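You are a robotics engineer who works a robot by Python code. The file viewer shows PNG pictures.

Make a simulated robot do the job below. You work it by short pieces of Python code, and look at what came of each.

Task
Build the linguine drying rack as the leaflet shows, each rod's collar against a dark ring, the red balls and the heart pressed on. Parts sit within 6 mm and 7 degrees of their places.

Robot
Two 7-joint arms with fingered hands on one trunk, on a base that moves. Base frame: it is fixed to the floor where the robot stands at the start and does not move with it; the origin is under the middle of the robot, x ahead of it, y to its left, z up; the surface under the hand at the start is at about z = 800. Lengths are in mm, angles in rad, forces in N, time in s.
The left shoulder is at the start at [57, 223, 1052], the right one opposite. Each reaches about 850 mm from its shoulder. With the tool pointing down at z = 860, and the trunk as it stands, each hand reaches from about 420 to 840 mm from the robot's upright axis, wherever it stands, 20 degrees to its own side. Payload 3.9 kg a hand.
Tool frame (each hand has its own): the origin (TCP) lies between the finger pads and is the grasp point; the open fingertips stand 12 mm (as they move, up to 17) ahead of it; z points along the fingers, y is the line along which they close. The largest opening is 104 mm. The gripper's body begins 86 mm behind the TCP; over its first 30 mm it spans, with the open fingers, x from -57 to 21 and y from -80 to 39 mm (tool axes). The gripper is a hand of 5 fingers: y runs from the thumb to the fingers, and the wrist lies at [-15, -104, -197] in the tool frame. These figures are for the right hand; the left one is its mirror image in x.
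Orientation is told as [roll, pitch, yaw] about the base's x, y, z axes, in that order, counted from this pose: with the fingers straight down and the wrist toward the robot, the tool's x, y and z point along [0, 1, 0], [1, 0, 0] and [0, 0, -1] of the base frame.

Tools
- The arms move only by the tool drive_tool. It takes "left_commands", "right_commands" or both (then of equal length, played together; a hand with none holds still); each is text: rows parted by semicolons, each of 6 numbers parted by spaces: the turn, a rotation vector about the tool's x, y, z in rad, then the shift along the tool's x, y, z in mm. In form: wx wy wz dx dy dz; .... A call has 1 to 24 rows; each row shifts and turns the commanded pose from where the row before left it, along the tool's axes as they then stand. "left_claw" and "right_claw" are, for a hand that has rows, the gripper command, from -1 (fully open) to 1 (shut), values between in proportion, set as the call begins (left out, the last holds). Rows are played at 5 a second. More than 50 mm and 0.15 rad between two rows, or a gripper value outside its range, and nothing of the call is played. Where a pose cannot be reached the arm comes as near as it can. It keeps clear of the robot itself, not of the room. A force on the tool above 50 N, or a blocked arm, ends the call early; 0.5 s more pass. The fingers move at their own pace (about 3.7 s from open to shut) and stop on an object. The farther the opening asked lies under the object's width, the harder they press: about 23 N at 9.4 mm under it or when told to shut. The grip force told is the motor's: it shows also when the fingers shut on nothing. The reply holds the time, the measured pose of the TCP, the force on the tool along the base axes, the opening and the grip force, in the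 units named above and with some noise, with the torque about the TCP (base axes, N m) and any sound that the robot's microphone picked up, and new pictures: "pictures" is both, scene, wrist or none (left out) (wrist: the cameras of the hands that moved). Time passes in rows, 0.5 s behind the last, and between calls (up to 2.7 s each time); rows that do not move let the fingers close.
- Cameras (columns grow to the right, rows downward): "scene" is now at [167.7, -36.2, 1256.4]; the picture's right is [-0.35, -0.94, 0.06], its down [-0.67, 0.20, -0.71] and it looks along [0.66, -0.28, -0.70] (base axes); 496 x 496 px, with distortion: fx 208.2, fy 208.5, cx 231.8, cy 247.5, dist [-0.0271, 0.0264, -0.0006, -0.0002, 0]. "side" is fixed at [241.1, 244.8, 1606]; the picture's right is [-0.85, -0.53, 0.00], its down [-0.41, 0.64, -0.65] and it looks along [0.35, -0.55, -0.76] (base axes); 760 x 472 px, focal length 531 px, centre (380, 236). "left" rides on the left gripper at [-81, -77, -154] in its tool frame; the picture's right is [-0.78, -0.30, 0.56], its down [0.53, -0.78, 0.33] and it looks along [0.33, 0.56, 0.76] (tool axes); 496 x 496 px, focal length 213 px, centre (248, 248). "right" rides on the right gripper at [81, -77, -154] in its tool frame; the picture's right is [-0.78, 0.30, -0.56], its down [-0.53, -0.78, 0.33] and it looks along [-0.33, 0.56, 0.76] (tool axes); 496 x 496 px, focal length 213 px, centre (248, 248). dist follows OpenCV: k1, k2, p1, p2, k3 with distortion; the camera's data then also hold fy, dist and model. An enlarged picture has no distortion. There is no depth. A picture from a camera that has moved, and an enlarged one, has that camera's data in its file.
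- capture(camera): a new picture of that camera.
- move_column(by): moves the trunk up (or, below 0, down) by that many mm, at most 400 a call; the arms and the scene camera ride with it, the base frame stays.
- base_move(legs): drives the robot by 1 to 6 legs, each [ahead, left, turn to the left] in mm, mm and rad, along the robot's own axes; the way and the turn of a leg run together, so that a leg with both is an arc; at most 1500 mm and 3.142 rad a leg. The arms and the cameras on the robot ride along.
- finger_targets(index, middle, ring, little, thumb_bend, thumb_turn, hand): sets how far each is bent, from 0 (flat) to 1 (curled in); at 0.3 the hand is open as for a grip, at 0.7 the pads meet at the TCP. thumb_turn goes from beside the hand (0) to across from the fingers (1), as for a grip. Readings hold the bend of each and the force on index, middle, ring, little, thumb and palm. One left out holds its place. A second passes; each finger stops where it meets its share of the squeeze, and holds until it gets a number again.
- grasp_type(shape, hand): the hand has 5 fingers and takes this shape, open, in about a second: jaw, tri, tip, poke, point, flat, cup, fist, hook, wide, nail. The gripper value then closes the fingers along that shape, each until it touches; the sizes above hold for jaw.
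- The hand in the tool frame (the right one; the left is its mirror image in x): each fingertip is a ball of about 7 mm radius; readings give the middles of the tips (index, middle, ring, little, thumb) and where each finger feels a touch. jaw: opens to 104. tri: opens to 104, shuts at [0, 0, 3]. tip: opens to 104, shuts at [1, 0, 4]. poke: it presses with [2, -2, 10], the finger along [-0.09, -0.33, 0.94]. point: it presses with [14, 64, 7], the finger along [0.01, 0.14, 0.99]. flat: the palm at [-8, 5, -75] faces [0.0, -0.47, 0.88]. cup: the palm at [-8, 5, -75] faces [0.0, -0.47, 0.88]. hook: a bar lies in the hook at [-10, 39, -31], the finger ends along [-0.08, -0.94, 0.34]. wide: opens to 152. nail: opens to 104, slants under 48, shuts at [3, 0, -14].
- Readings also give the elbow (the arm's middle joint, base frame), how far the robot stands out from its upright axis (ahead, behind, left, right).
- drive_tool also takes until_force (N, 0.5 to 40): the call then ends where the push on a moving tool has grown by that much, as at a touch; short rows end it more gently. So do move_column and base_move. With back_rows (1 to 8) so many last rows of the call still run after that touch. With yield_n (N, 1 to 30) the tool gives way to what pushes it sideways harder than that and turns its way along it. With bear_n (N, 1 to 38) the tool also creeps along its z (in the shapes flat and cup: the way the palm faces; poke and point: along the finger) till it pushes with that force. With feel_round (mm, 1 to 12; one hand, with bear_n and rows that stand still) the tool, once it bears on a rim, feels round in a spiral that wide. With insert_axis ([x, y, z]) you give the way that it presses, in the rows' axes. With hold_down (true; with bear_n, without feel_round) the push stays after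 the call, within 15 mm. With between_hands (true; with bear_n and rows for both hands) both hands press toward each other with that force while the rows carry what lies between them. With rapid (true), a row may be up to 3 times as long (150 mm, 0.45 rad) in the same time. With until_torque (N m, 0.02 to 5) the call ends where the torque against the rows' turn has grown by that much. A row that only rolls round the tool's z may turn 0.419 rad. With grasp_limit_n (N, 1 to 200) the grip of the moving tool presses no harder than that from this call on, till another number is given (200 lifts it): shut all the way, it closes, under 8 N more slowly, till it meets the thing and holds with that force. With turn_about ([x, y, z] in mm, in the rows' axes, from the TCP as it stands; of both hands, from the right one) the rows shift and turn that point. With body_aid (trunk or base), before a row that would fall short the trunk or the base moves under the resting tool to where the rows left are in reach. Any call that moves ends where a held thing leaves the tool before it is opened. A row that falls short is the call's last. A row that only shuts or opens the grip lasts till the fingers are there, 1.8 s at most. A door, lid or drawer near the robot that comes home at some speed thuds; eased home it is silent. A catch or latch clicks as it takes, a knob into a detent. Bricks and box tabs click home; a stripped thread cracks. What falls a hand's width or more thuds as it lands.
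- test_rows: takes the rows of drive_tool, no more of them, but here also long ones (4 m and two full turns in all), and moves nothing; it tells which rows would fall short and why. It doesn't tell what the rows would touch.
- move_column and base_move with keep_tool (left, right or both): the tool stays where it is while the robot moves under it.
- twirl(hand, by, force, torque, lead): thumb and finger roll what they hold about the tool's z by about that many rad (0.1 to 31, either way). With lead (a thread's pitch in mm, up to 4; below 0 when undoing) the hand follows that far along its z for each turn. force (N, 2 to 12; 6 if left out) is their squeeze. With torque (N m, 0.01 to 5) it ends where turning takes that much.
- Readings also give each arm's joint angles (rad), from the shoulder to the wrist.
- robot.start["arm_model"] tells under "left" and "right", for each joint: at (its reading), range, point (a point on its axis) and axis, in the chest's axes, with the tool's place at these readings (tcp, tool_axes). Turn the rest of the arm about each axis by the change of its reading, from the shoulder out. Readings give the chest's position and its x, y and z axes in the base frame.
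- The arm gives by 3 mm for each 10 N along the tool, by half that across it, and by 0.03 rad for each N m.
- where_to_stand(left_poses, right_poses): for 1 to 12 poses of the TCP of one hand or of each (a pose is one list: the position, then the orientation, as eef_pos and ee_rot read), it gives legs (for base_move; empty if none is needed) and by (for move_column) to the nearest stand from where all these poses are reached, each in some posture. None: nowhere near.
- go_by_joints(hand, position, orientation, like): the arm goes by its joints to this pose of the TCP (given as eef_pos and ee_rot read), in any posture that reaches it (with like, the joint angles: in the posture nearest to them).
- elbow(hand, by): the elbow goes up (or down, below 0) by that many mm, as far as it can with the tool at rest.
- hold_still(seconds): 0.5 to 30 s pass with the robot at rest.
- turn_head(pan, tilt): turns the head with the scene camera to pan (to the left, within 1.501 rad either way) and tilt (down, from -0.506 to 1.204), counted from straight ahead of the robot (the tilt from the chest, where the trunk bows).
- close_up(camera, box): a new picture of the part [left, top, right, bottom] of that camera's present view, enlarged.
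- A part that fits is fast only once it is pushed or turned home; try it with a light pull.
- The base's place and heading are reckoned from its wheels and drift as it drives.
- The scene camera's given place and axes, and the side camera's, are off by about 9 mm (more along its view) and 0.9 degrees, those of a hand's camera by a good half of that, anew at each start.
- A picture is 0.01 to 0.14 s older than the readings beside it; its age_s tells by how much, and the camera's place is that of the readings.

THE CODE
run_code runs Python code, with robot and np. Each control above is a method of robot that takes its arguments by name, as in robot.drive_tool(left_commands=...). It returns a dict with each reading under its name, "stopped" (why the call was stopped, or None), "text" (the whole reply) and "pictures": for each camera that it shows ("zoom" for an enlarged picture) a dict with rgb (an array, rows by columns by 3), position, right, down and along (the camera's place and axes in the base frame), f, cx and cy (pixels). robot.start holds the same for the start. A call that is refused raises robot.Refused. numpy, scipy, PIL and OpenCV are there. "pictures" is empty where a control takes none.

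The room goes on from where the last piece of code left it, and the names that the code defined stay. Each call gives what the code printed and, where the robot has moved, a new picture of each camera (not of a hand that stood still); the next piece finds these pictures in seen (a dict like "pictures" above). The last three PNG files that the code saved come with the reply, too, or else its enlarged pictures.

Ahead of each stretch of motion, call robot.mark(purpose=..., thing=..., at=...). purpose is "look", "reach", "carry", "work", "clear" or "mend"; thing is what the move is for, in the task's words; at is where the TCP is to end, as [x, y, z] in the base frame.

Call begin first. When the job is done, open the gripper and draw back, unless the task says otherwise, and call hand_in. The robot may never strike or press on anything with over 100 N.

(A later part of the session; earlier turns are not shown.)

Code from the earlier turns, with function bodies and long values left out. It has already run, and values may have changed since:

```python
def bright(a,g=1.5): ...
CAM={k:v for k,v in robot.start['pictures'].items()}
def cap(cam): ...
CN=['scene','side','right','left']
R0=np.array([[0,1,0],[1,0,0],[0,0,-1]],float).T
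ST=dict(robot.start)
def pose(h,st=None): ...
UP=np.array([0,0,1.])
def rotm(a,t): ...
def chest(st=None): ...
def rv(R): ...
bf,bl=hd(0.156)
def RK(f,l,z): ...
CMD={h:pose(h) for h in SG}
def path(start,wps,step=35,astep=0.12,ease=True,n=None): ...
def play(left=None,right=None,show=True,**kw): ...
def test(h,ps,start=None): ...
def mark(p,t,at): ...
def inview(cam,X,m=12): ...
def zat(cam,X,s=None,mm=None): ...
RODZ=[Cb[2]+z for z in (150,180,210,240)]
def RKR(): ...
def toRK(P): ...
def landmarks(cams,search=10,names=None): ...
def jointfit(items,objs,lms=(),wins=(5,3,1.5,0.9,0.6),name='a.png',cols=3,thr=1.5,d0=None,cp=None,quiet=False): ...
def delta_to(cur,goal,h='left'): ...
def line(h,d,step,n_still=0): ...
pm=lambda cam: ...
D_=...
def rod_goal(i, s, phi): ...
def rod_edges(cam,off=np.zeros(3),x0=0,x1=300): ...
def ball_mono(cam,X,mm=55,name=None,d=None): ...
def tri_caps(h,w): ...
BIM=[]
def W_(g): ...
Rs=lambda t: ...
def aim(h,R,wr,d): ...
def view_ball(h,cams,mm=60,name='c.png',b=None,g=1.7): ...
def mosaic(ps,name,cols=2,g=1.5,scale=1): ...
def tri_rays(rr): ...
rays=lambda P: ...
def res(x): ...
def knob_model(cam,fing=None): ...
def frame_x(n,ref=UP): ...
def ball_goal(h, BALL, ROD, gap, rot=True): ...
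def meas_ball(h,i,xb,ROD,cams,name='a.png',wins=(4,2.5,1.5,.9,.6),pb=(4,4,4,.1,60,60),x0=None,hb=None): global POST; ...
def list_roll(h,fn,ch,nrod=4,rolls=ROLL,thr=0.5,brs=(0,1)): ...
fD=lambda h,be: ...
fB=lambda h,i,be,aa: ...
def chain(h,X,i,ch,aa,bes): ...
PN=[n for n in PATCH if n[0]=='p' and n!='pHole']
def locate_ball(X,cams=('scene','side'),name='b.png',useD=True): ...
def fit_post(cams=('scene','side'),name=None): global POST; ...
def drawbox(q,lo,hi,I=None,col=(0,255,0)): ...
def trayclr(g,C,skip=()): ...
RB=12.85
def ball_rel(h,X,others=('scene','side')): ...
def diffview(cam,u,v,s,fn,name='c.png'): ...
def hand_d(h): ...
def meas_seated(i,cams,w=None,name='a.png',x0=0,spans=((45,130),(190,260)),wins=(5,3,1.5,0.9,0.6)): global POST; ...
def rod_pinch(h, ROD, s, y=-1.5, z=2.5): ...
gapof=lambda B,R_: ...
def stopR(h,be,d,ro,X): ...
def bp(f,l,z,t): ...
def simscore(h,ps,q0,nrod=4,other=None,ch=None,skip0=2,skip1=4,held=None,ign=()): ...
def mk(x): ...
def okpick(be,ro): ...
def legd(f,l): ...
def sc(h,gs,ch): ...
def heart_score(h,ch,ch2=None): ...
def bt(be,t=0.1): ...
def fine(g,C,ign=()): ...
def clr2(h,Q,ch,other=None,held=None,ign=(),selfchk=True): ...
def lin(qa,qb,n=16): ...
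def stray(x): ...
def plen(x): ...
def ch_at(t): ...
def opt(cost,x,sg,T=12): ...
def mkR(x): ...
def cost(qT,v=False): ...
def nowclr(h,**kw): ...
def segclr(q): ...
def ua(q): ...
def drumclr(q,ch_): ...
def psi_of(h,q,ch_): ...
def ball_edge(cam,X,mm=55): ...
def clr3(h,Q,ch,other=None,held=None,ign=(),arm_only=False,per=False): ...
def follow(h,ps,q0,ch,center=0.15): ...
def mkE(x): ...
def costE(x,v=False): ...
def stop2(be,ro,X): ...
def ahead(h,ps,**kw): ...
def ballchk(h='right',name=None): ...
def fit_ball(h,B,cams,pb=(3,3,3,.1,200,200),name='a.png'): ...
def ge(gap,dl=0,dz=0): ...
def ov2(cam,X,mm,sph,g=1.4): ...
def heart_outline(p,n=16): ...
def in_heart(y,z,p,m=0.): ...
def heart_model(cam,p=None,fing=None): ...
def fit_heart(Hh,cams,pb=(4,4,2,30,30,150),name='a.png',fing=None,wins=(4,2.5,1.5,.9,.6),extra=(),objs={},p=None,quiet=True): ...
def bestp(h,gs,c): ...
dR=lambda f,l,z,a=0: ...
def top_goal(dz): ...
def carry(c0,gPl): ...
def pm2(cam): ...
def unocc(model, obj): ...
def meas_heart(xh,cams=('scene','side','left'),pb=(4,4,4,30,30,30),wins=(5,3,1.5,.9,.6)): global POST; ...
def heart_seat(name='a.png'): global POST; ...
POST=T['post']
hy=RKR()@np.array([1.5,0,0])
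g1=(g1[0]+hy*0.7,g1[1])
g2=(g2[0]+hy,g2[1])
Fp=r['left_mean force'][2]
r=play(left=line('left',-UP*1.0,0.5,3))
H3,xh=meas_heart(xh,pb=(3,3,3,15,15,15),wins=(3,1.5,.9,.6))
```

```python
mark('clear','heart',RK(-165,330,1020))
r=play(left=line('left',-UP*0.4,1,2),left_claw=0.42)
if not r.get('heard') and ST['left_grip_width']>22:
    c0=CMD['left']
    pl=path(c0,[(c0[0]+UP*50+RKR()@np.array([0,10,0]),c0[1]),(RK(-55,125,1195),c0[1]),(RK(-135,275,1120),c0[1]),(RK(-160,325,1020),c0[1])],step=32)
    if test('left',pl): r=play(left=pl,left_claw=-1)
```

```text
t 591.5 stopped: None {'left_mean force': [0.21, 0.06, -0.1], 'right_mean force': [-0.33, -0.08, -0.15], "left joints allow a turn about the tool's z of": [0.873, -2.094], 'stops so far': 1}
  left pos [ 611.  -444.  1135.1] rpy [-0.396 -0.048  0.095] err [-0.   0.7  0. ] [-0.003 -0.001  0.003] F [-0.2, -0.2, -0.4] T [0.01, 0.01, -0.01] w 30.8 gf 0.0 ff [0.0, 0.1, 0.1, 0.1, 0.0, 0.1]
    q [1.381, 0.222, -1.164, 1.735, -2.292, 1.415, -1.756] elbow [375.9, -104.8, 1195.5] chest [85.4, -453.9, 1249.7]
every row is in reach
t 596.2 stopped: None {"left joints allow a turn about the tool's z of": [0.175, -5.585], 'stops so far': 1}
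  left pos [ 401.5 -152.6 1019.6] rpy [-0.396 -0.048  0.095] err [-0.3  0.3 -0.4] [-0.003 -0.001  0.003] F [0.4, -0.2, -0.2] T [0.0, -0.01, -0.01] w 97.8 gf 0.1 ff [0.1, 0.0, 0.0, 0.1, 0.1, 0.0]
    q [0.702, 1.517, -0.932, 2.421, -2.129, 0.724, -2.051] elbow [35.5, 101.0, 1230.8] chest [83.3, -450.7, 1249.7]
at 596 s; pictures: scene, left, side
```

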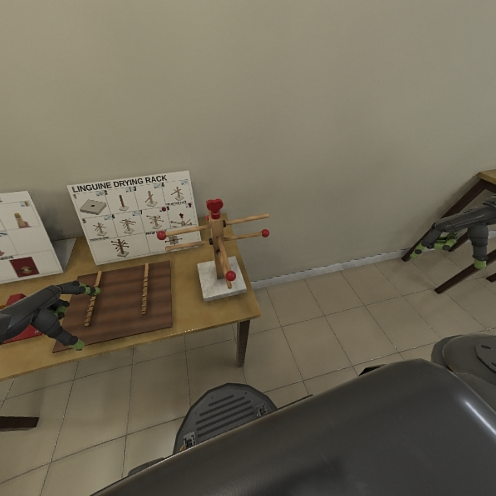

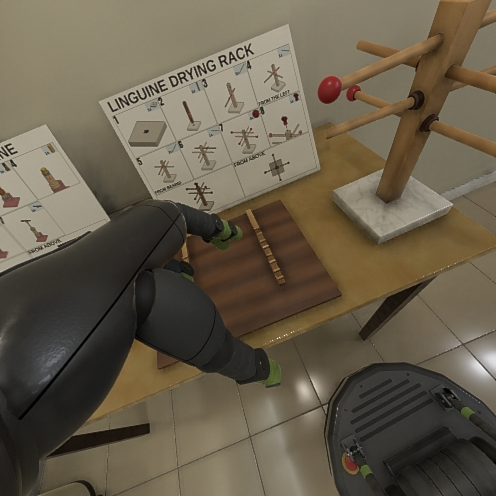

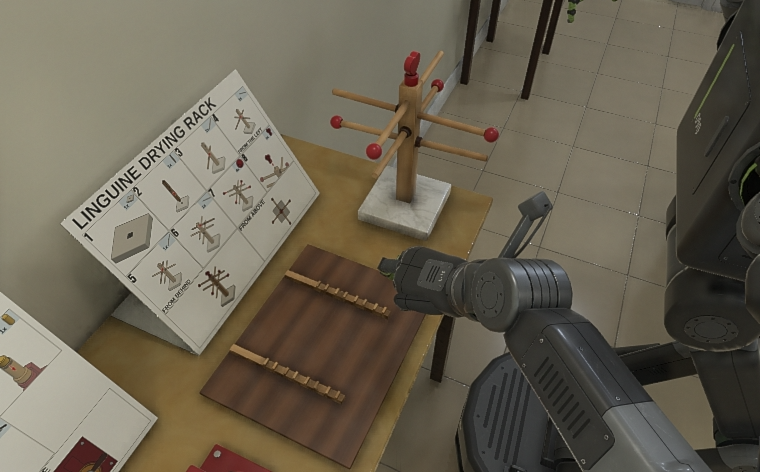

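```python
for c_ in CN: cap(c_)
fit_post(); H4=heart_seat(name=None)
def balls():
    for i in range(4):
        N=rod_goal(i,-167,0); Xn=N[0]+N[1][:,0]*2; BIM.clear(); X,e=locate_ball(Xn-UP*4,name=None); rel=(X-POST[0])@POST[1]+[0,0,830]
        print('ball of rod',i+1,'at',rel.round(1),'off',((X-Xn)@POST[1]).round(1),e)
balls()
mosaic([bright(zat(c_,RK(*X),mm=mm)['rgb'],1.35) for c_,X,mm in (('scene',(0,0,1105),120),('side',(0,0,1105),120),('scene',(0,0,1010),130),('side',(0,0,1015),130),('left',(0,0,1010),130),('scene',(0,0,990),400))],'a.png',cols=3,g=1)
```

```text
post [-0.    0.02  0.08  0.39  0.12 -1.39] sd [0.38 0.44 0.37 1.22 1.   3.49]
{'scene': [0.7, 0.4, -0.6, 0.4, -0.4, -0.1], 'side': [-0.7, 2.0, 0.1, 1.9, 0.7, 0.9]}
post [ -0.238  -0.193 829.537]
heart on post: offset [ 0.1  -0.03  0.18] rot deg [-0.3 -0.5 -3.2] | post foot [ -0.3  -0.1 829.5] [-0.06  0.19  0.27]
ball of rod 1 at [148.   -0.7 975.3] off [-1.  -0.7 -4.7] [0.14, 0.14]
ball of rod 2 at [  -3.4 -147.4 1005.9] off [-3.4  1.6 -4.1] [0.05, 0.05]
ball of rod 3 at [-147.7   -1.7 1035.1] off [ 1.3 -1.7 -4.9] [0.11, 0.11]
ball of rod 4 at [   4.3  147.7 1065. ] off [ 4.3 -1.3 -5. ] [0.02, 0.02]
at 610 s; pictures: a.png
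```

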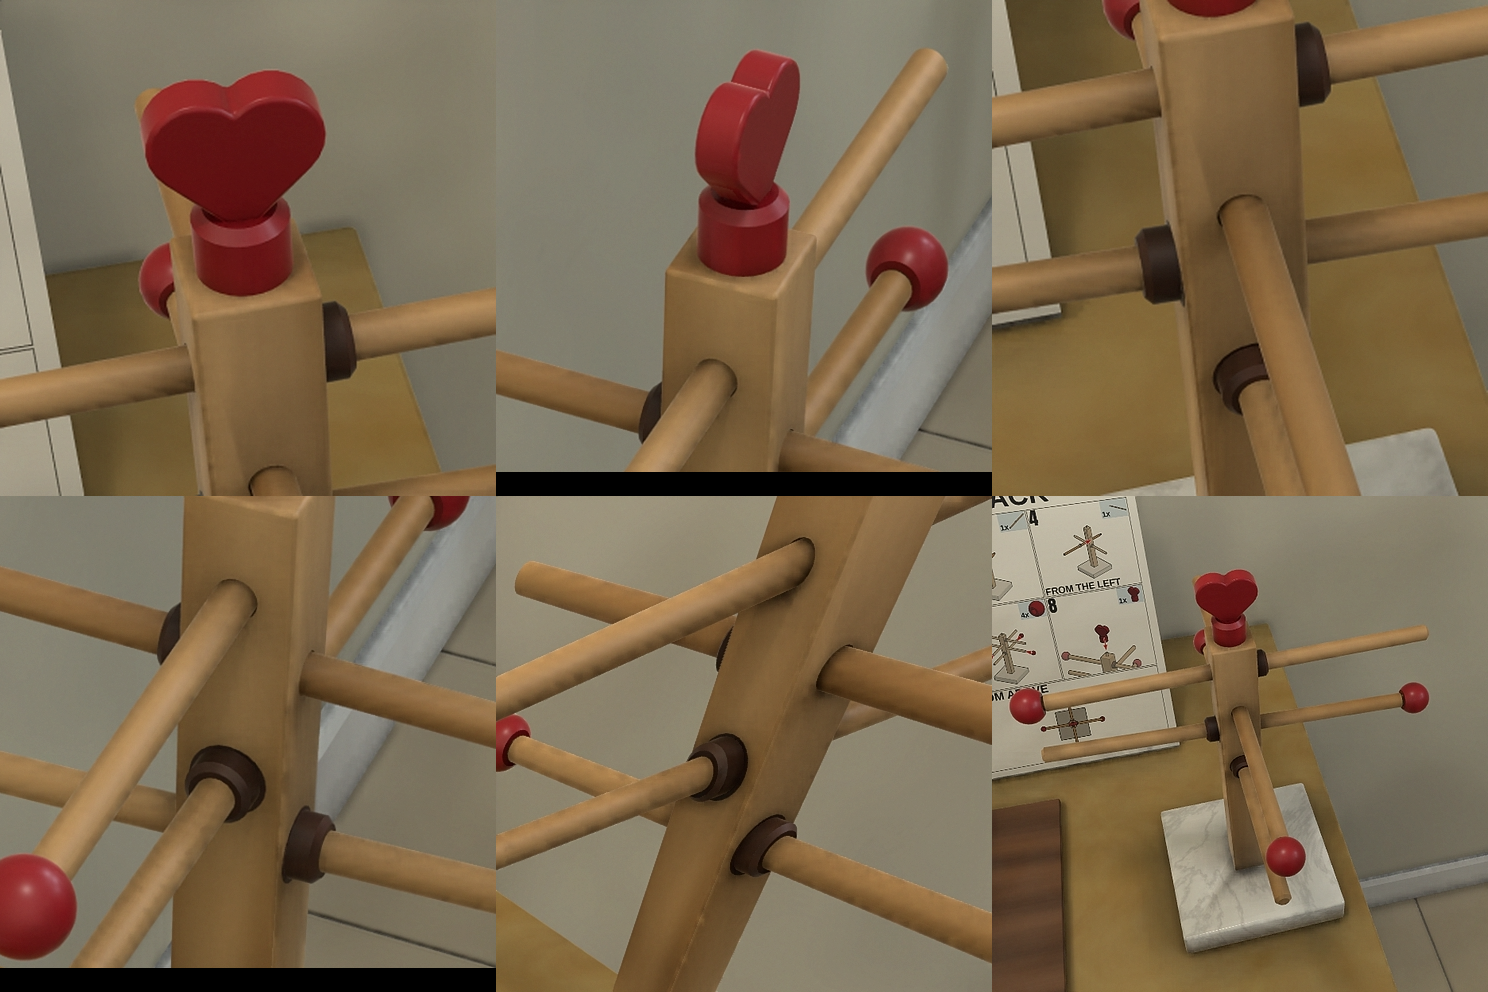

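```python
def rodfit(i,cams,name=None):
    global POST
    N=rod_goal(i,-166,0); a=N[1][:,0]; ctr=N[0]+a*150; Rr=rotm(np.cross(a,UP)/np.linalg.norm(np.cross(a,UP)),0.031); w=RW.get(i) or (ctr-Rr@a*150,Rr@N[1])
    def rm(cam):
        P,T=rod_edges(cam,x0=20); k=((P[:,0]<128)|(P[:,0]>180))&(P[:,0]<296); return P[k],T[k]
    items=[(zat(c,w[0]+w[1][:,0]*s,mm=170),{'rod':rm,'post':pm}) for c in cams for s in (75,225) if inview(c,w[0]+w[1][:,0]*s)]
    T,D=jointfit(items,{'rod':w+((.1,4,4,.1,25,25),),'post':POST+((1,1,.5,2,2,6),)},landmarks([c for c in cams if c in('scene','side')],names=PN),d0=D_,wins=(6,3,1.5,.9,.6),name=name,cols=4,quiet=True); D_.update(D)
    R_=T['rod']; RW[i]=R_; P_=T['post']; f=lambda s:((R_[0]+R_[1][:,0]*s-P_[0])@P_[1]+[0,0,830-RODZ[i]]).round(1)
    print('rod',i+1,'ball end',f(2),'middle',f(150),'tail',f(300),'| RK ball end',toRK(R_[0]+R_[1][:,0]*2).round(1),'post yaw %.2f'%np.degrees(rv(RKR().T@P_[1])[2]))
RW={}
for i in range(4): rodfit(i,('scene','side','left'),name='a.png' if i==3 else None)
Rn=RKR()@R0@rotm([0,1,0],np.radians(-45)); WN=44; CP_=np.array([-8.5,WN/2,4.])
def npose(X,back=0,df=0): return RK(*X)+RKR()@np.array([df,0,0])-Rn@CP_-Rn[:,2]*back,Rn
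XA=(13,148,1065); XB=(6,140,1014.3)
W1=[npose(XA,70,12),npose(XA,0,12)]; W2=[npose(XA,0,0)]; W3=[npose(XA,8,9),npose(XB,45,13),npose(XB,0,13)]; W4=[npose(XB,0,0)]
ps=path(CMD['left'],W1,step=25); ps+=path(ps[-1],W2); ps+=path(ps[-1],W3,step=15); ps+=path(ps[-1],W4)
Q,e=follow('left',ps,ST['left_joint angles'],chest()); print(e,Q[-1].round(2),clr3('left',Q,chest(),arm_only=True)); print([fine((toRK(p),RKR().T@R),tri_caps('left',WN))[:2] for p,R in ps]); test('left',ps)
```

```text
rod 1 ball end [148.    5.4   0.3] middle [0.1 2.6 2. ] tail [-149.9   -0.3    3.7] | RK ball end [148.2   6.1 979.1] post yaw 0.34
rod 2 ball end [  -3.1 -147.6   -4.1] middle [-0.2  0.3  0.1] tail [  2.8 150.2   4.4] | RK ball end [  -2.2 -147.8 1005.2] post yaw 0.20
rod 3 ball end [-147.9   -1.7   -4.8] middle [ 0.  -0.4  0.2] tail [149.9   0.9   5.3] | RK ball end [-147.5   -2.5 1035.1] post yaw 0.31
rod 4 ball end [  4.3 148.2  -5. ] middle [0.1 0.4 0.3] tail [  -4.2 -149.5    5.6] | RK ball end [   4.1  148.1 1064. ] post yaw 0.24
0.0009608515714322687 [ 0.89  0.77 -1.06  1.93 -2.25  0.78 -1.83] (np.float64(171.83246307496498), 'rod4')
[[(150, 'heart', 29), (177, 'rod4', 10)], [(162, 'rod4', 10), (165, 'heart', 29)], [(148, 'rod4', 10), (165, 'rod2', 14)], [(133, 'rod4', 14), (154, 'rod2', 14)], [(117, 'rod4', 14), (144, 'rod2', 14)], [(102, 'rod4', 14), (136, 'rod2', 14)], [(89, 'rod4', 14), (128, 'rod2', 14)], [(76, 'rod4', 14), (121, 'rod2', 14)], [(65, 'rod4', 14), (112, 'rod2', 29)], [(51, 'rod4', 74), (101, 'rod2', 29)], [(29, 'rod4', 74), (81, 'rod2', 29)], [(12, 'rod4', 74), (59, 'rod2', 29)], [(10, 'rod4', 74), (46, 'rod2', 29)], [(12, 'rod4', 74), (39, 'rod2', 29)], [(5, 'rod4', 14), (33, 'rod2', 29)], [(10, 'rod4', 14), (40, 'rod2', 29)], [(14, 'rod4', 14), (43, 'rod2', 29)], [(17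, 'rod4', 14), (38, 'rod2', 29)], [(26, 'rod4', 14), (31, 'rod2', 14)], [(20, 'rod2', 14), (32, 'rod4', 12)], [(13, 'rod2', 14), (30, 'rod4', 2)], [(11, 'rod2', 14), (23, 'rod4', 75)], [(11, 'rod2', 14), (19, 'rod4', 75)], [(-1, 'rod2', 14), (14, 'rod4', 2)]]
every row is in reach
at 633 s; pictures: scene, side, a.png
```

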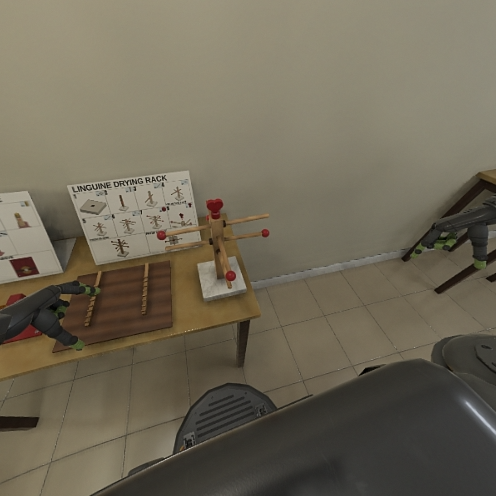

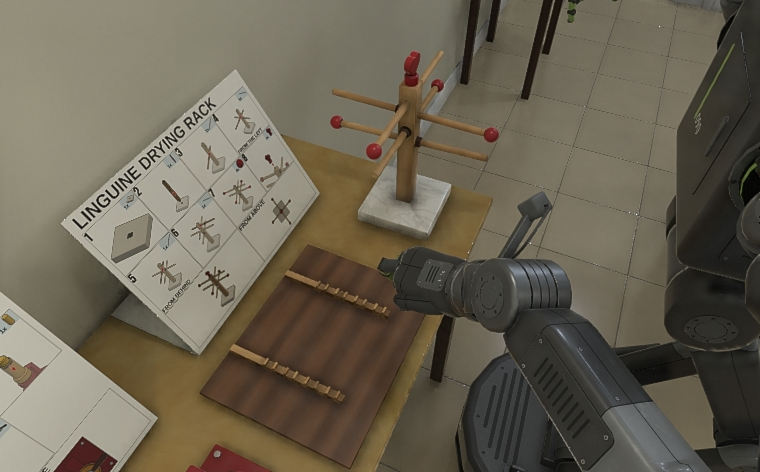

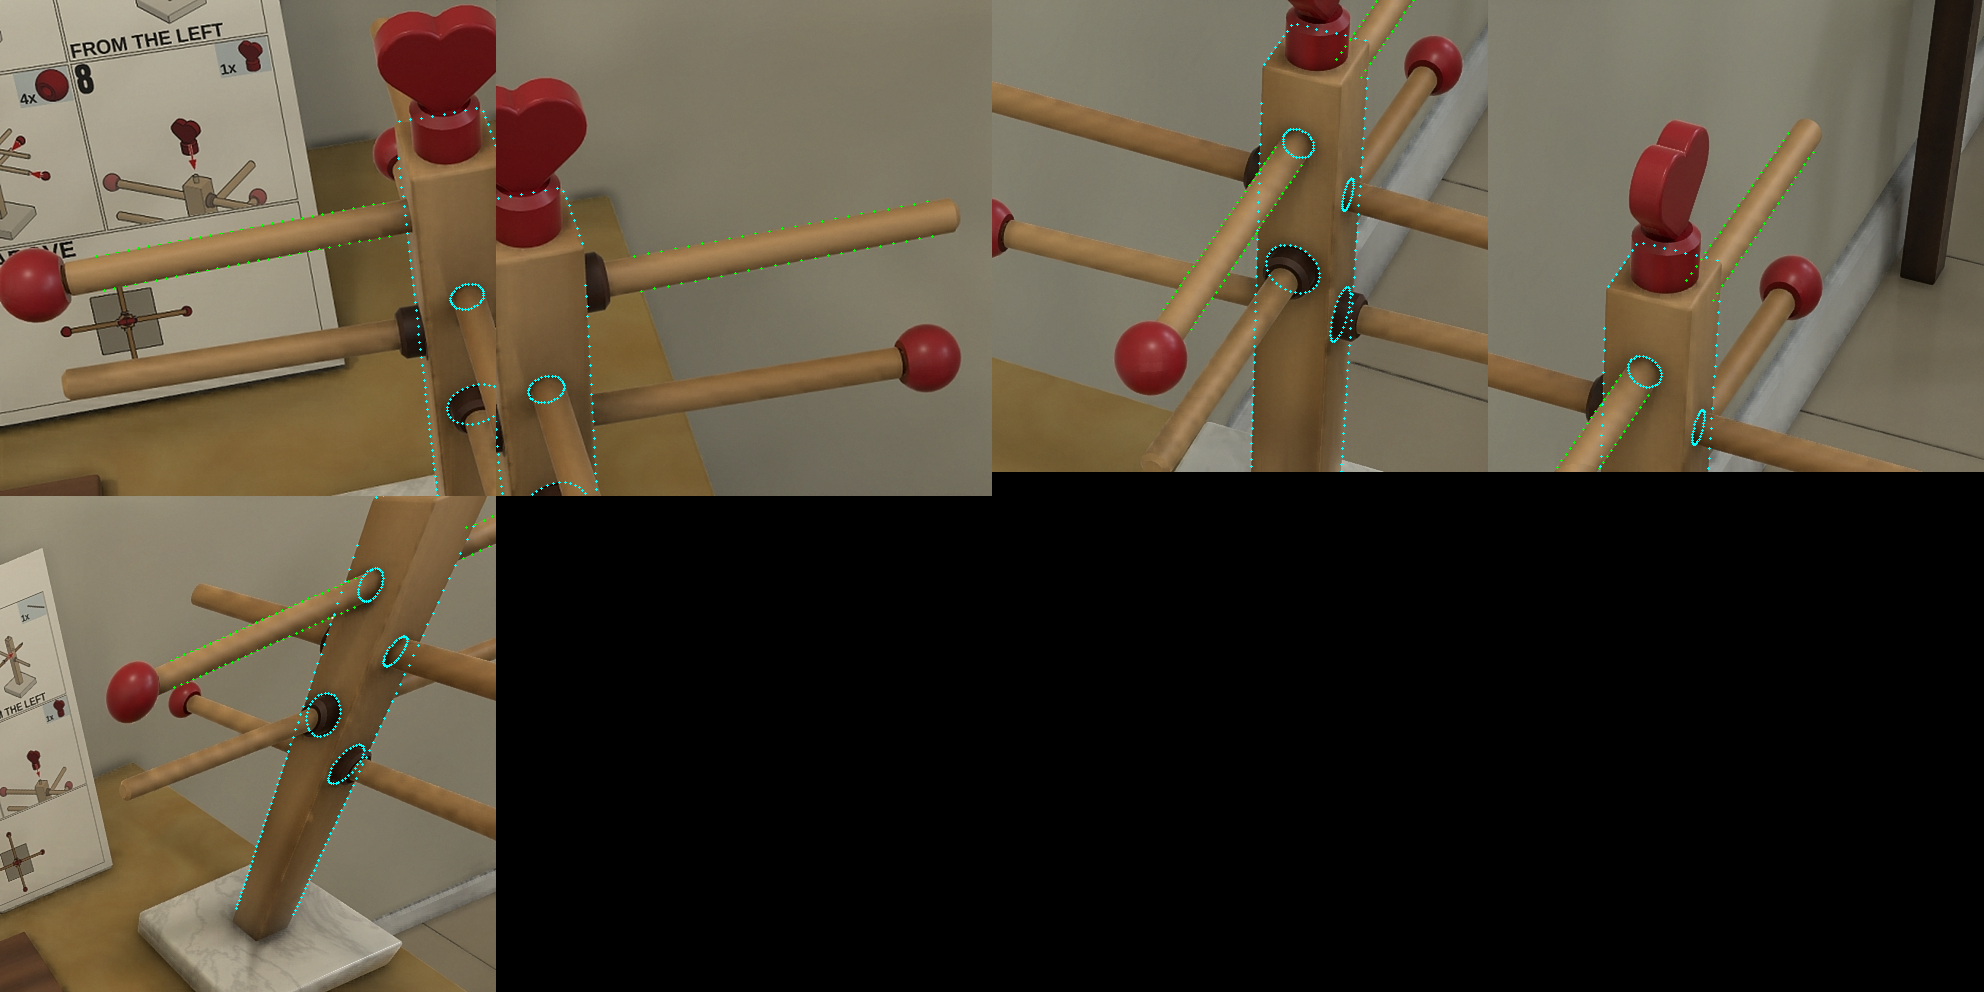

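```python
for c in CN: cap(c)
fit_post(); balls(); heart_seat(name=None)
print(CP_, Rn, RB)
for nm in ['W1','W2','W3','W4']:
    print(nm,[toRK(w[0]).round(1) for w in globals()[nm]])
print(toRK(CMD['left'][0]),toRK(pose('left')[0]))
mosaic([zat('scene',RK(0,0,980),mm=480),zat('side',RK(0,0,980),mm=480)],'a.png',g=1.3)
mosaic([CAM[c] for c in CN],'b.png',g=1.3)
```

```text
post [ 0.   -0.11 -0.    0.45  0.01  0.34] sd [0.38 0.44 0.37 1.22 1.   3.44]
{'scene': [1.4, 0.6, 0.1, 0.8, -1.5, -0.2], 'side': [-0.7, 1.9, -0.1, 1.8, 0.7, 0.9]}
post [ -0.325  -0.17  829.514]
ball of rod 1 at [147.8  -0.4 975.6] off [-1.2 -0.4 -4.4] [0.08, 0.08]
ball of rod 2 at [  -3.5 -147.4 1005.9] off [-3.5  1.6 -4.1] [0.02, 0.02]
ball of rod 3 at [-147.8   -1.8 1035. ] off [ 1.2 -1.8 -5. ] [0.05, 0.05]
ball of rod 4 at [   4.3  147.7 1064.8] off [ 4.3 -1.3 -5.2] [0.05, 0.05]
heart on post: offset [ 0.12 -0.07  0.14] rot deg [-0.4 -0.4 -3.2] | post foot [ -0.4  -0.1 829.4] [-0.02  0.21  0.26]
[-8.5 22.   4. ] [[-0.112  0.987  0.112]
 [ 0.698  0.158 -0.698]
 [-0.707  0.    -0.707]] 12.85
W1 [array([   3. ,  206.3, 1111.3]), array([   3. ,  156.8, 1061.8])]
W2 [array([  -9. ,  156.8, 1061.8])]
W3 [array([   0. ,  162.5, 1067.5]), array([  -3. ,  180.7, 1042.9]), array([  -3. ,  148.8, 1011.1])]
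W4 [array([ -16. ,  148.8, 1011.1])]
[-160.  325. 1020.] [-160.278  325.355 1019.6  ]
at 647 s; pictures: a.png, b.png
```

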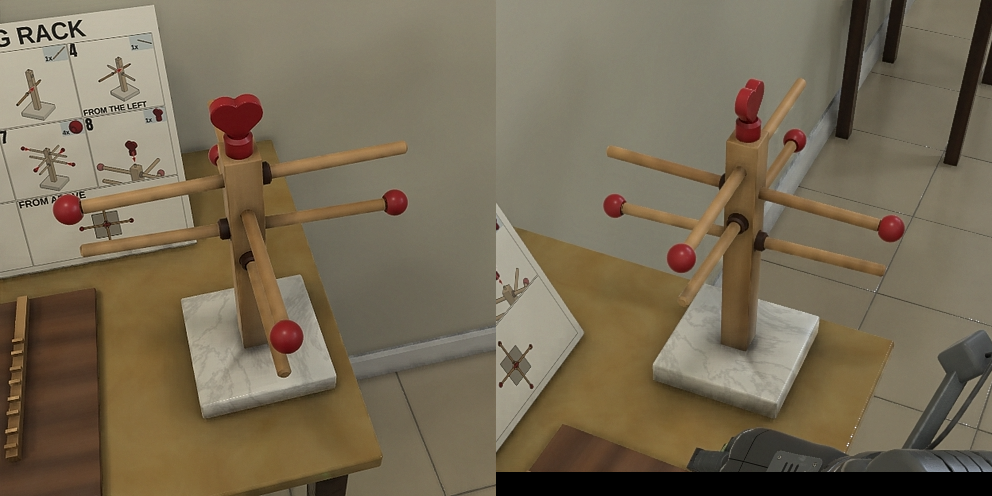

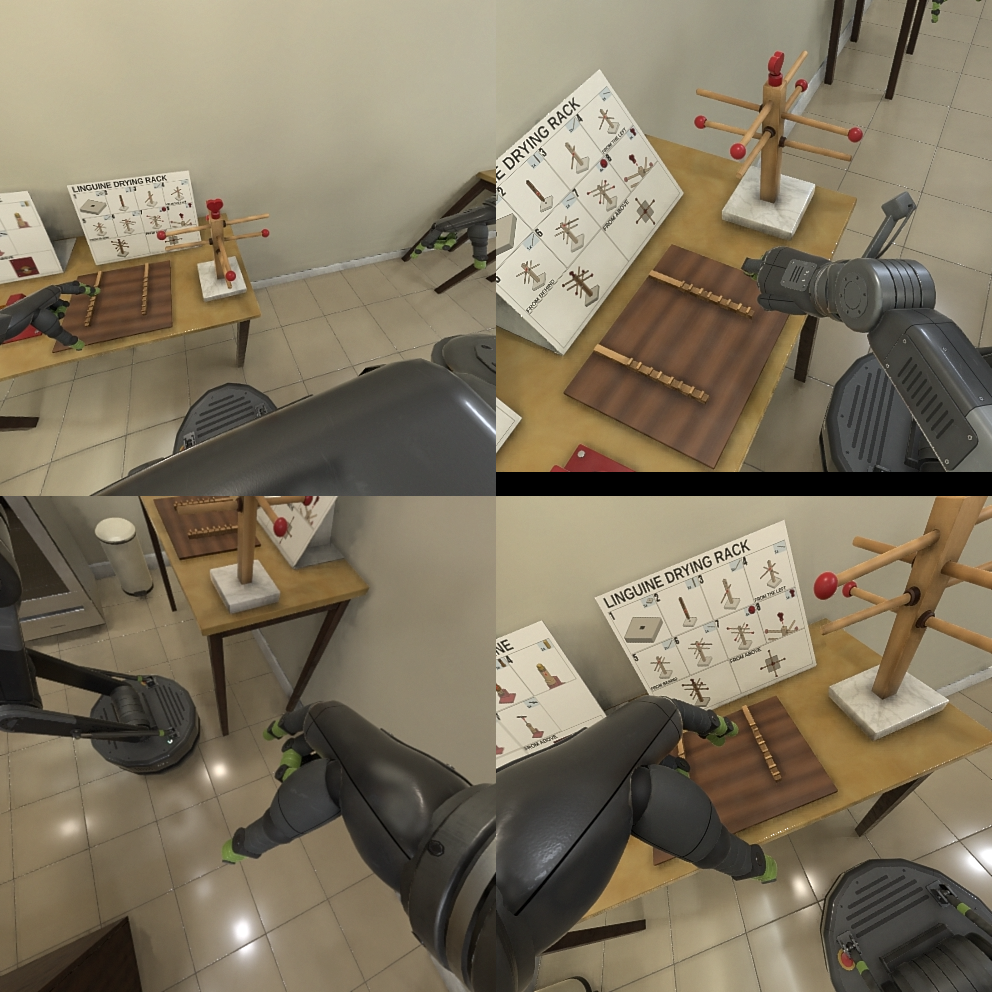

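```python
ps=path(CMD['left'],W1,step=25)
print(len(ps)); ok=test('left',ps)
print([toRK(p[0]).round(0) for p in ps])
print(ST['left_fingertips'] if 'left_fingertips' in ST else [k for k in ST])
```

```text
14
every row is in reach
[array([-151.,  322., 1028.]), array([-133.,  316., 1044.]), array([-115.,  309., 1059.]), array([ -96.,  300., 1072.]), array([ -77.,  290., 1084.]), array([ -58.,  279., 1094.]), array([ -39.,  265., 1102.]), array([ -21.,  249., 1108.]), array([  -6.,  230., 1111.]), array([   3.,  207., 1111.]), array([   5.,  187., 1099.]), array([   5.,  171., 1080.]), array([   4.,  161., 1068.]), array([   3.,  157., 1062.])]
[[-9.5, 59.7, 3.5], [9.1, 59.7, 4.5], [25.0, -6.0, -55.6], [36.0, -7.3, -62.1], [-0.7, -58.9, 1.0]]
at 649 s; pictures: scene, side
```

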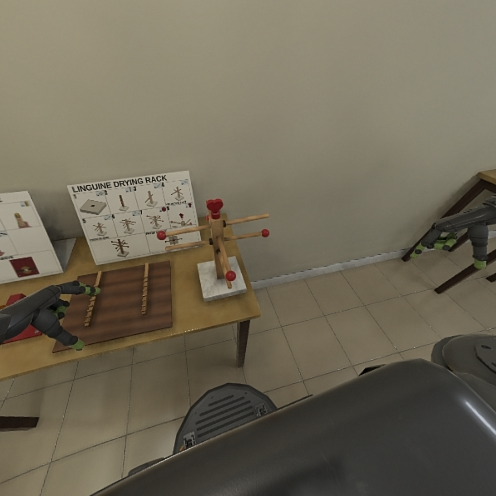

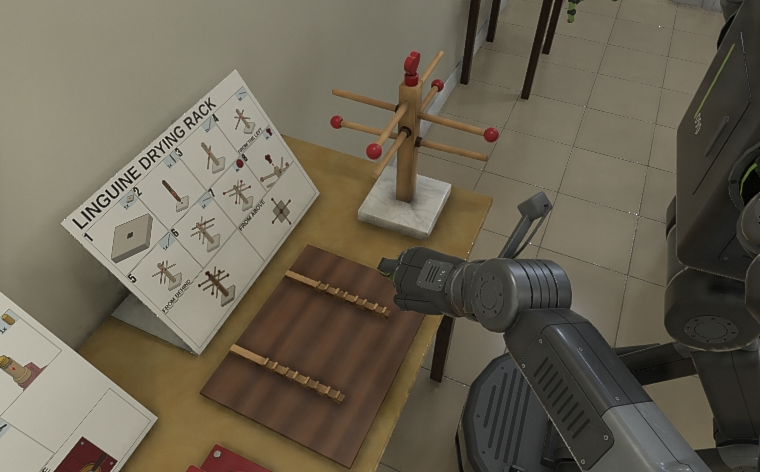

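```python
mark('reach','red ball on the top rod',W1[-1][0])
r=play(left=ps,left_claw=0.17)
print(ST['left_fingertips'])
for c in CN: cap(c)
p,R=pose('left'); tips=[p+R@np.array(t) for t in ST['left_fingertips']]
print([toRK(t).round(1) for t in tips])
B4=POST[0]+POST[1]@np.array([4.3,147.7,1064.8-830])
mosaic([ov2(c,B4,110,[(B4,RB),(tips[0],7),(tips[1],7),(tips[4],7)]) for c in ('scene','side','left')],'a.png',cols=3,g=1)
```

```text
t 653.2 stopped: None {"left joints allow a turn about the tool's z of": [0.524, -5.585], 'stops so far': 1}
  left pos [ 588.7 -292.6 1061.7] rpy [-0.785 -0.003  0.159] err [-0.6  0.6 -0.1] [ 0.001 -0.003  0.001] F [-0.6, -0.1, 0.6] T [-0.01, -0.02, -0.01] w 42.9 gf 0.1 ff [0.1, 0.0, 0.0, 0.0, 0.1, 0.0]
    q [0.93, 0.742, -0.929, 1.916, -2.124, 0.911, -1.923] elbow [236.4, 28.1, 1109.0] chest [84.8, -451.7, 1250.3]
[[-8.5, 27.9, 4.0], [8.5, 28.4, 4.2], [25.0, -6.0, -55.6], [35.9, -7.7, -61.2], [0.1, -29.5, 3.2]]
[array([  30.4,  148.8, 1065. ]), array([  30.9,  160.6, 1052.8]), array([  -3.6,  214.6, 1083.3]), array([  -5.3,  226.2, 1079.6]), array([ -27. ,  155.4, 1059.3])]
at 655 s; pictures: scene, left, side, a.png
```

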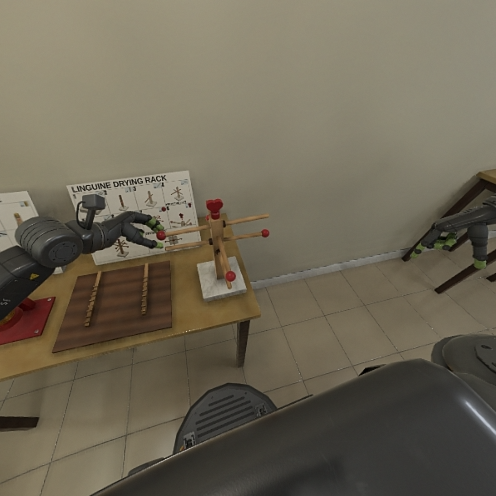

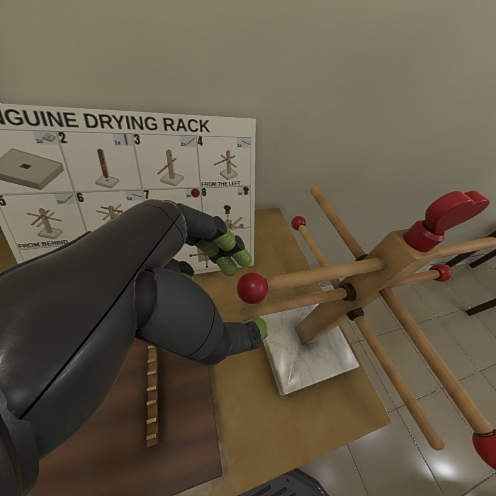

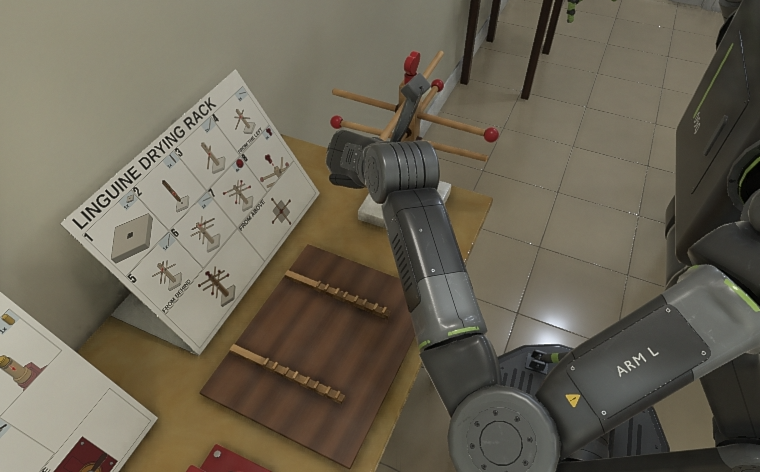

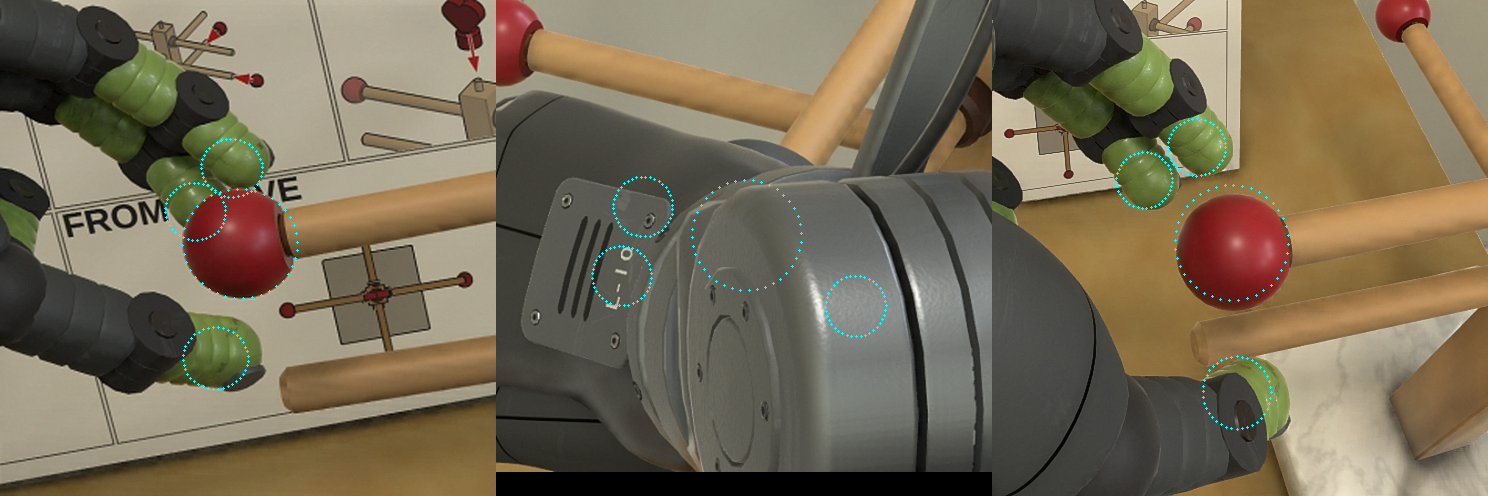

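```python
BIM.clear()
Y,o,n=ball_mono('left',B4-bf*2,name='a.png',d=D_['left']); print(toRK(Y).round(1),n)
Y0,o0,n=ball_mono('left',B4-bf*2,name='a.png'); print(toRK(Y0).round(1),n)
Ys,os_,n=ball_mono('scene',B4,name='a.png',d=D_['scene']); print(toRK(Ys).round(1),n,toRK(B4).round(1))
H=hand_d('left'); print(toRK(H[0]).round(1), toRK(pose('left')[0]).round(1))
tipH=H[0]+H[1]@np.array(ST['left_fingertips'][0])
print('tip-ball',((tipH-Y)@RKR()).round(1),((tips[0]-Y0)@RKR()).round(1), 'gap',np.linalg.norm(tipH-Y)-7-RB)
```

```text
[   1.8  147.9 1063.9] 74
[   3.8  148.9 1063.4] 75
[   6.   148.  1062.6] 60 [   4.1  147.7 1064.2]
[   0.8  155.1 1061.5] [   2.5  157.6 1061.7]
tip-ball [26.9 -1.4  0.9] [26.6 -0.2  1.6] gap 7.1498696691471135
at 657 s; pictures: a.png
```

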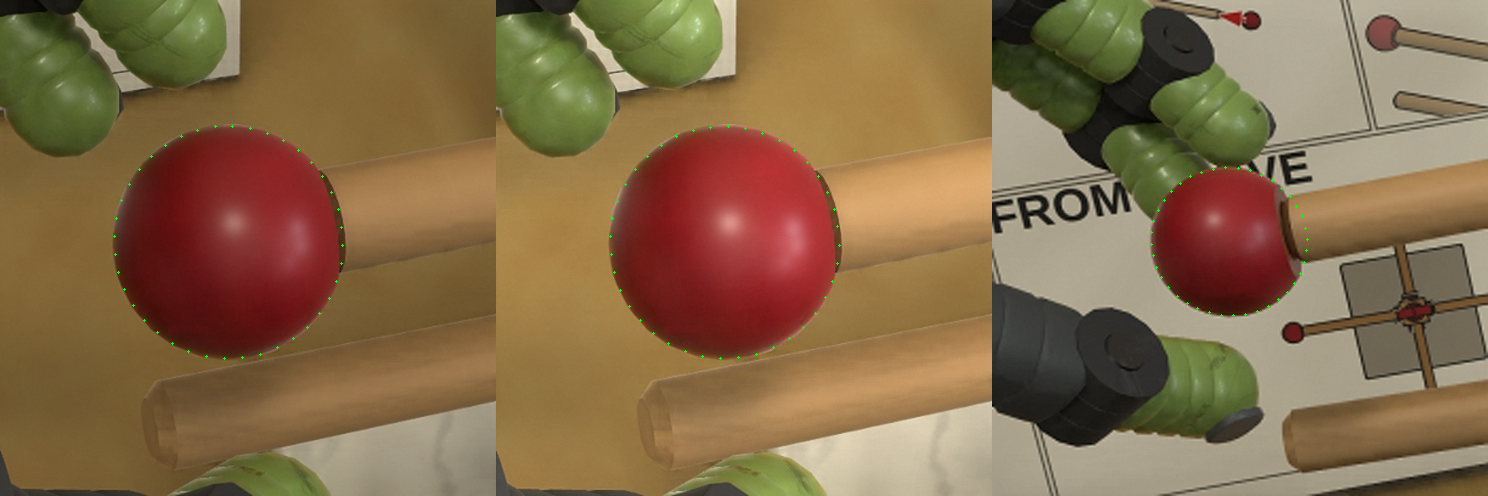

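```python
d=RKR()@np.array([-11.2,0.5,-1.5])
mark('work','red ball on the top rod',CMD['left'][0]+d)
r=play(left=line('left',d,2.0),until_force=3)
for c in ('scene','left'): cap(c)
BIM.clear()
Y1,o1,n=ball_mono('left',B4-bf*4,name='a.png'); print('left',((Y1-Y0)@RKR()).round(1),n)
Ys1,os1,n=ball_mono('scene',B4-bf*4,name='a.png',d=D_['scene']); print('scene',toRK(Ys1).round(1),n)
u=(Ys1-os1)/np.linalg.norm(Ys1-os1); 
for z in (1064.2,1063.2): print(toRK(os1+u*(z-os1[2])/u[2]).round(1))
p,R=pose('left'); tips=[p+R@np.array(t) for t in ST['left_fingertips']]
print('tip-ball',((tips[0]-Y1)@RKR()).round(1))
```

```text
t 659.3 stopped: None {"left joints allow a turn about the tool's z of": [0.524, -5.585], 'stops so far': 1}
  left pos [ 579.3 -294.7 1060. ] rpy [-0.785 -0.003  0.159] err [ 1.1 -0.2 -0.3] [ 0.001 -0.003  0.001] F [-0.4, 0.1, -0.2] T [-0.03, -0.01, -0.03] w 42.9 gf 0.0 ff [0.1, 0.0, 0.0, 0.0, 0.0, 0.1]
    q [0.913, 0.761, -0.925, 1.962, -2.143, 0.915, -1.895] elbow [228.1, 29.7, 1103.8] chest [84.7, -451.7, 1250.3]
left [-2.5 -0.8  0.8] 72
scene [   4.8  148.6 1060.7] 59
[   0.9  147.8 1064.2]
[   2.   148.  1063.2]
tip-ball [19.5  0.1 -0.9]
at 660 s; pictures: scene, left, side, a.png
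```

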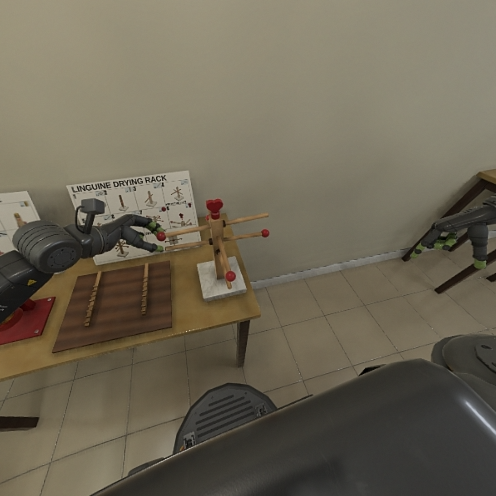

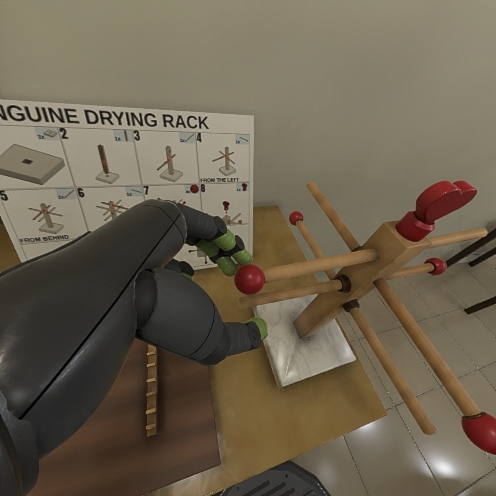

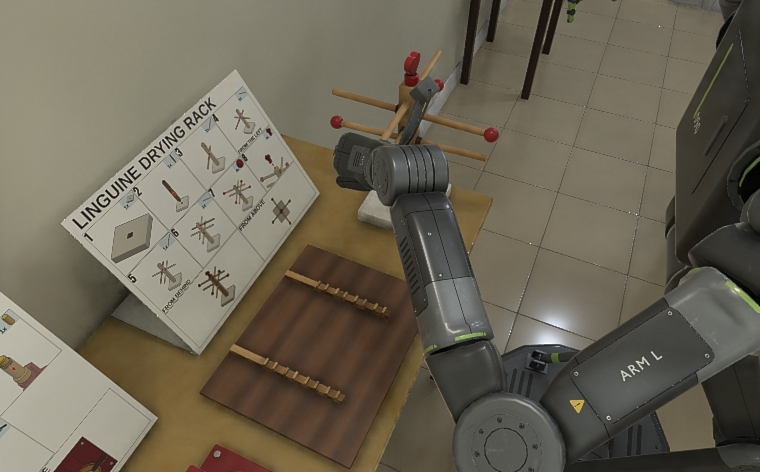

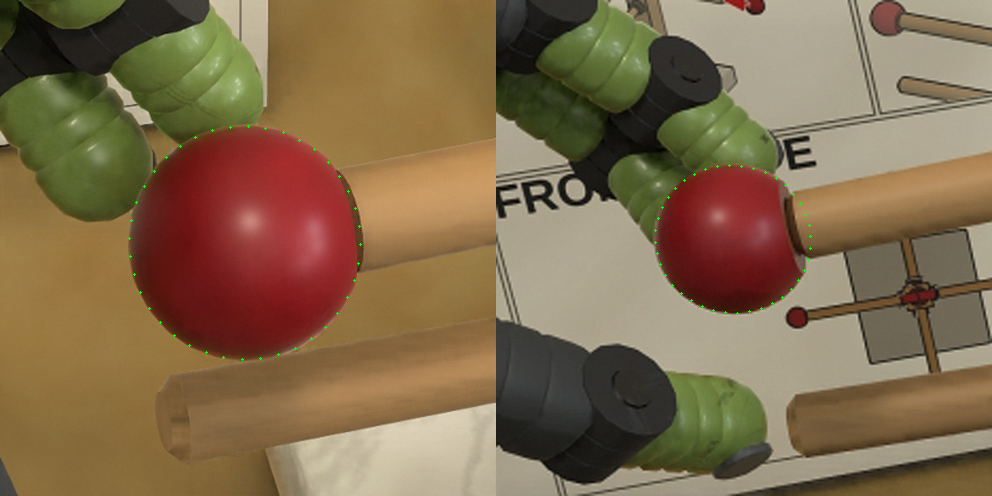

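```python
C=tri_caps('left',43)
def inRK(p): return toRK(p[0]),RKR().T@p[1]
p0=(CMD['left'][0]-bf*1.4,CMD['left'][1])
ps=path(p0,W3,step=10)
for p in ps+W4: print(toRK(p[0]).round(0),fine(inRK(p),C))
test('left',[p0]+ps+W4)
```

```text
[  -6.  159. 1063.] [(7, 'rod4', 14), (36, 'rod2', 29), (127, 'post', 14)]
[   0.  164. 1067.] [(13, 'rod4', 74), (44, 'rod2', 29), (132, 'post', 14)]
[  -1.  171. 1061.] [(13, 'rod4', 14), (42, 'rod2', 29), (139, 'post', 14)]
[  -2.  177. 1053.] [(16, 'rod4', 14), (39, 'rod2', 29), (145, 'post', 14)]
[  -3.  181. 1044.] [(21, 'rod4', 14), (35, 'rod2', 29), (149, 'post', 14)]
[  -3.  179. 1035.] [(27, 'rod4', 14), (28, 'rod2', 14), (147, 'post', 14)]
[  -3.  173. 1027.] [(21, 'rod2', 14), (31, 'rod4', 12), (141, 'post', 14)]
[  -3.  166. 1020.] [(14, 'rod2', 14), (33, 'rod4', 7), (134, 'post', 14)]
[  -3.  157. 1015.] [(11, 'rod2', 14), (27, 'rod4', 2), (125, 'post', 14)]
[  -3.  152. 1012.] [(11, 'rod2', 14), (22, 'rod4', 75), (120, 'post', 14)]
[  -3.  149. 1011.] [(10, 'rod2', 14), (19, 'rod4', 75), (117, 'post', 14)]
[ -16.  149. 1011.] [(-1, 'rod2', 14), (14, 'rod4', 2), (117, 'post', 14)]
every row is in reach
at 662 s; pictures: scene, side
```

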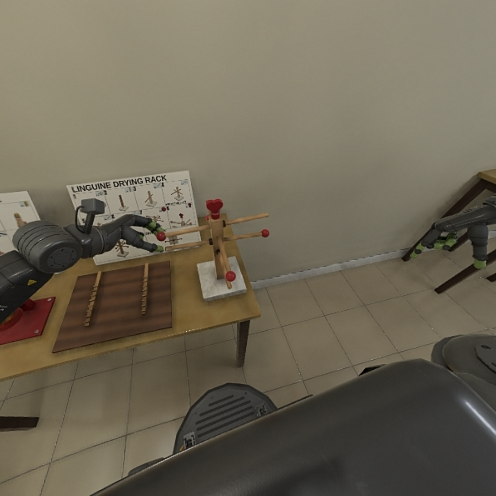

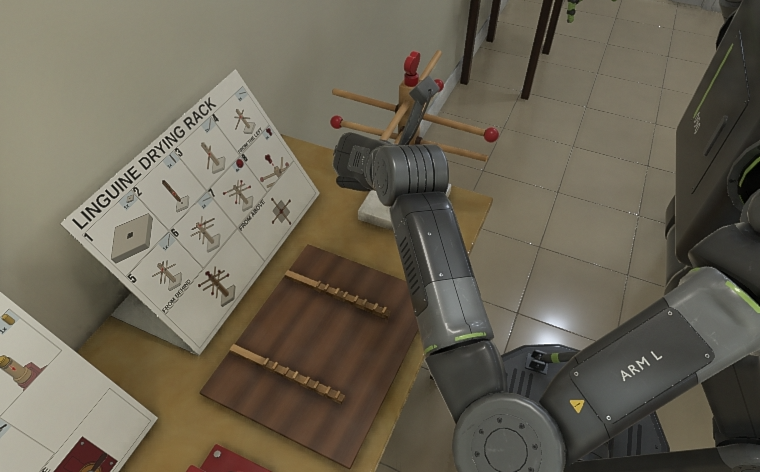

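```python
mark('work','red ball on the top rod',p0[0])
r=play(left=[p0,p0],show=False)
mark('reach','second rod',W3[-1][0])
r=play(left=ps,until_force=5)
for c in CN: cap(c)
BIM.clear()
Ys1,os1,n=ball_mono('scene',B4-bf*4,d=D_['scene']); u=(Ys1-os1)/np.linalg.norm(Ys1-os1); print(n,toRK(os1+u*(1064.2-os1[2])/u[2]).round(1))
p,R=pose('left'); tips=[p+R@np.array(t) for t in ST['left_fingertips']]; print(toRK(tips[0]))
T2=RK(2.8,143,1014.3)
mosaic([ov2(c,T2+UP*15,120,[(T2,6),(tips[0],7),(tips[1],7),(tips[4],7)]) for c in ('scene','left')],'a.png',cols=2,g=1)
```

```text
t 667.6 stopped: None {"left joints allow a turn about the tool's z of": [0.349, -5.585], 'stops so far': 1}
  left pos [ 585.  -301.1 1011.1] rpy [-0.784 -0.002  0.159] err [ 0.3  1.  -0. ] [ 0.002 -0.002  0.001] F [-0.4, -0.8, -0.4] T [-0.01, 0.01, -0.02] w 42.9 gf 0.1 ff [0.0, 0.1, 0.0, 0.1, 0.1, 0.1]
    q [0.829, 0.726, -0.96, 1.895, -2.222, 0.822, -1.929] elbow [224.4, 19.3, 1084.7] chest [84.8, -451.8, 1250.3]
48 [   0.2  147.9 1064.2]
[  25.397  140.94  1014.325]
at 669 s; pictures: scene, left, side, a.png
```

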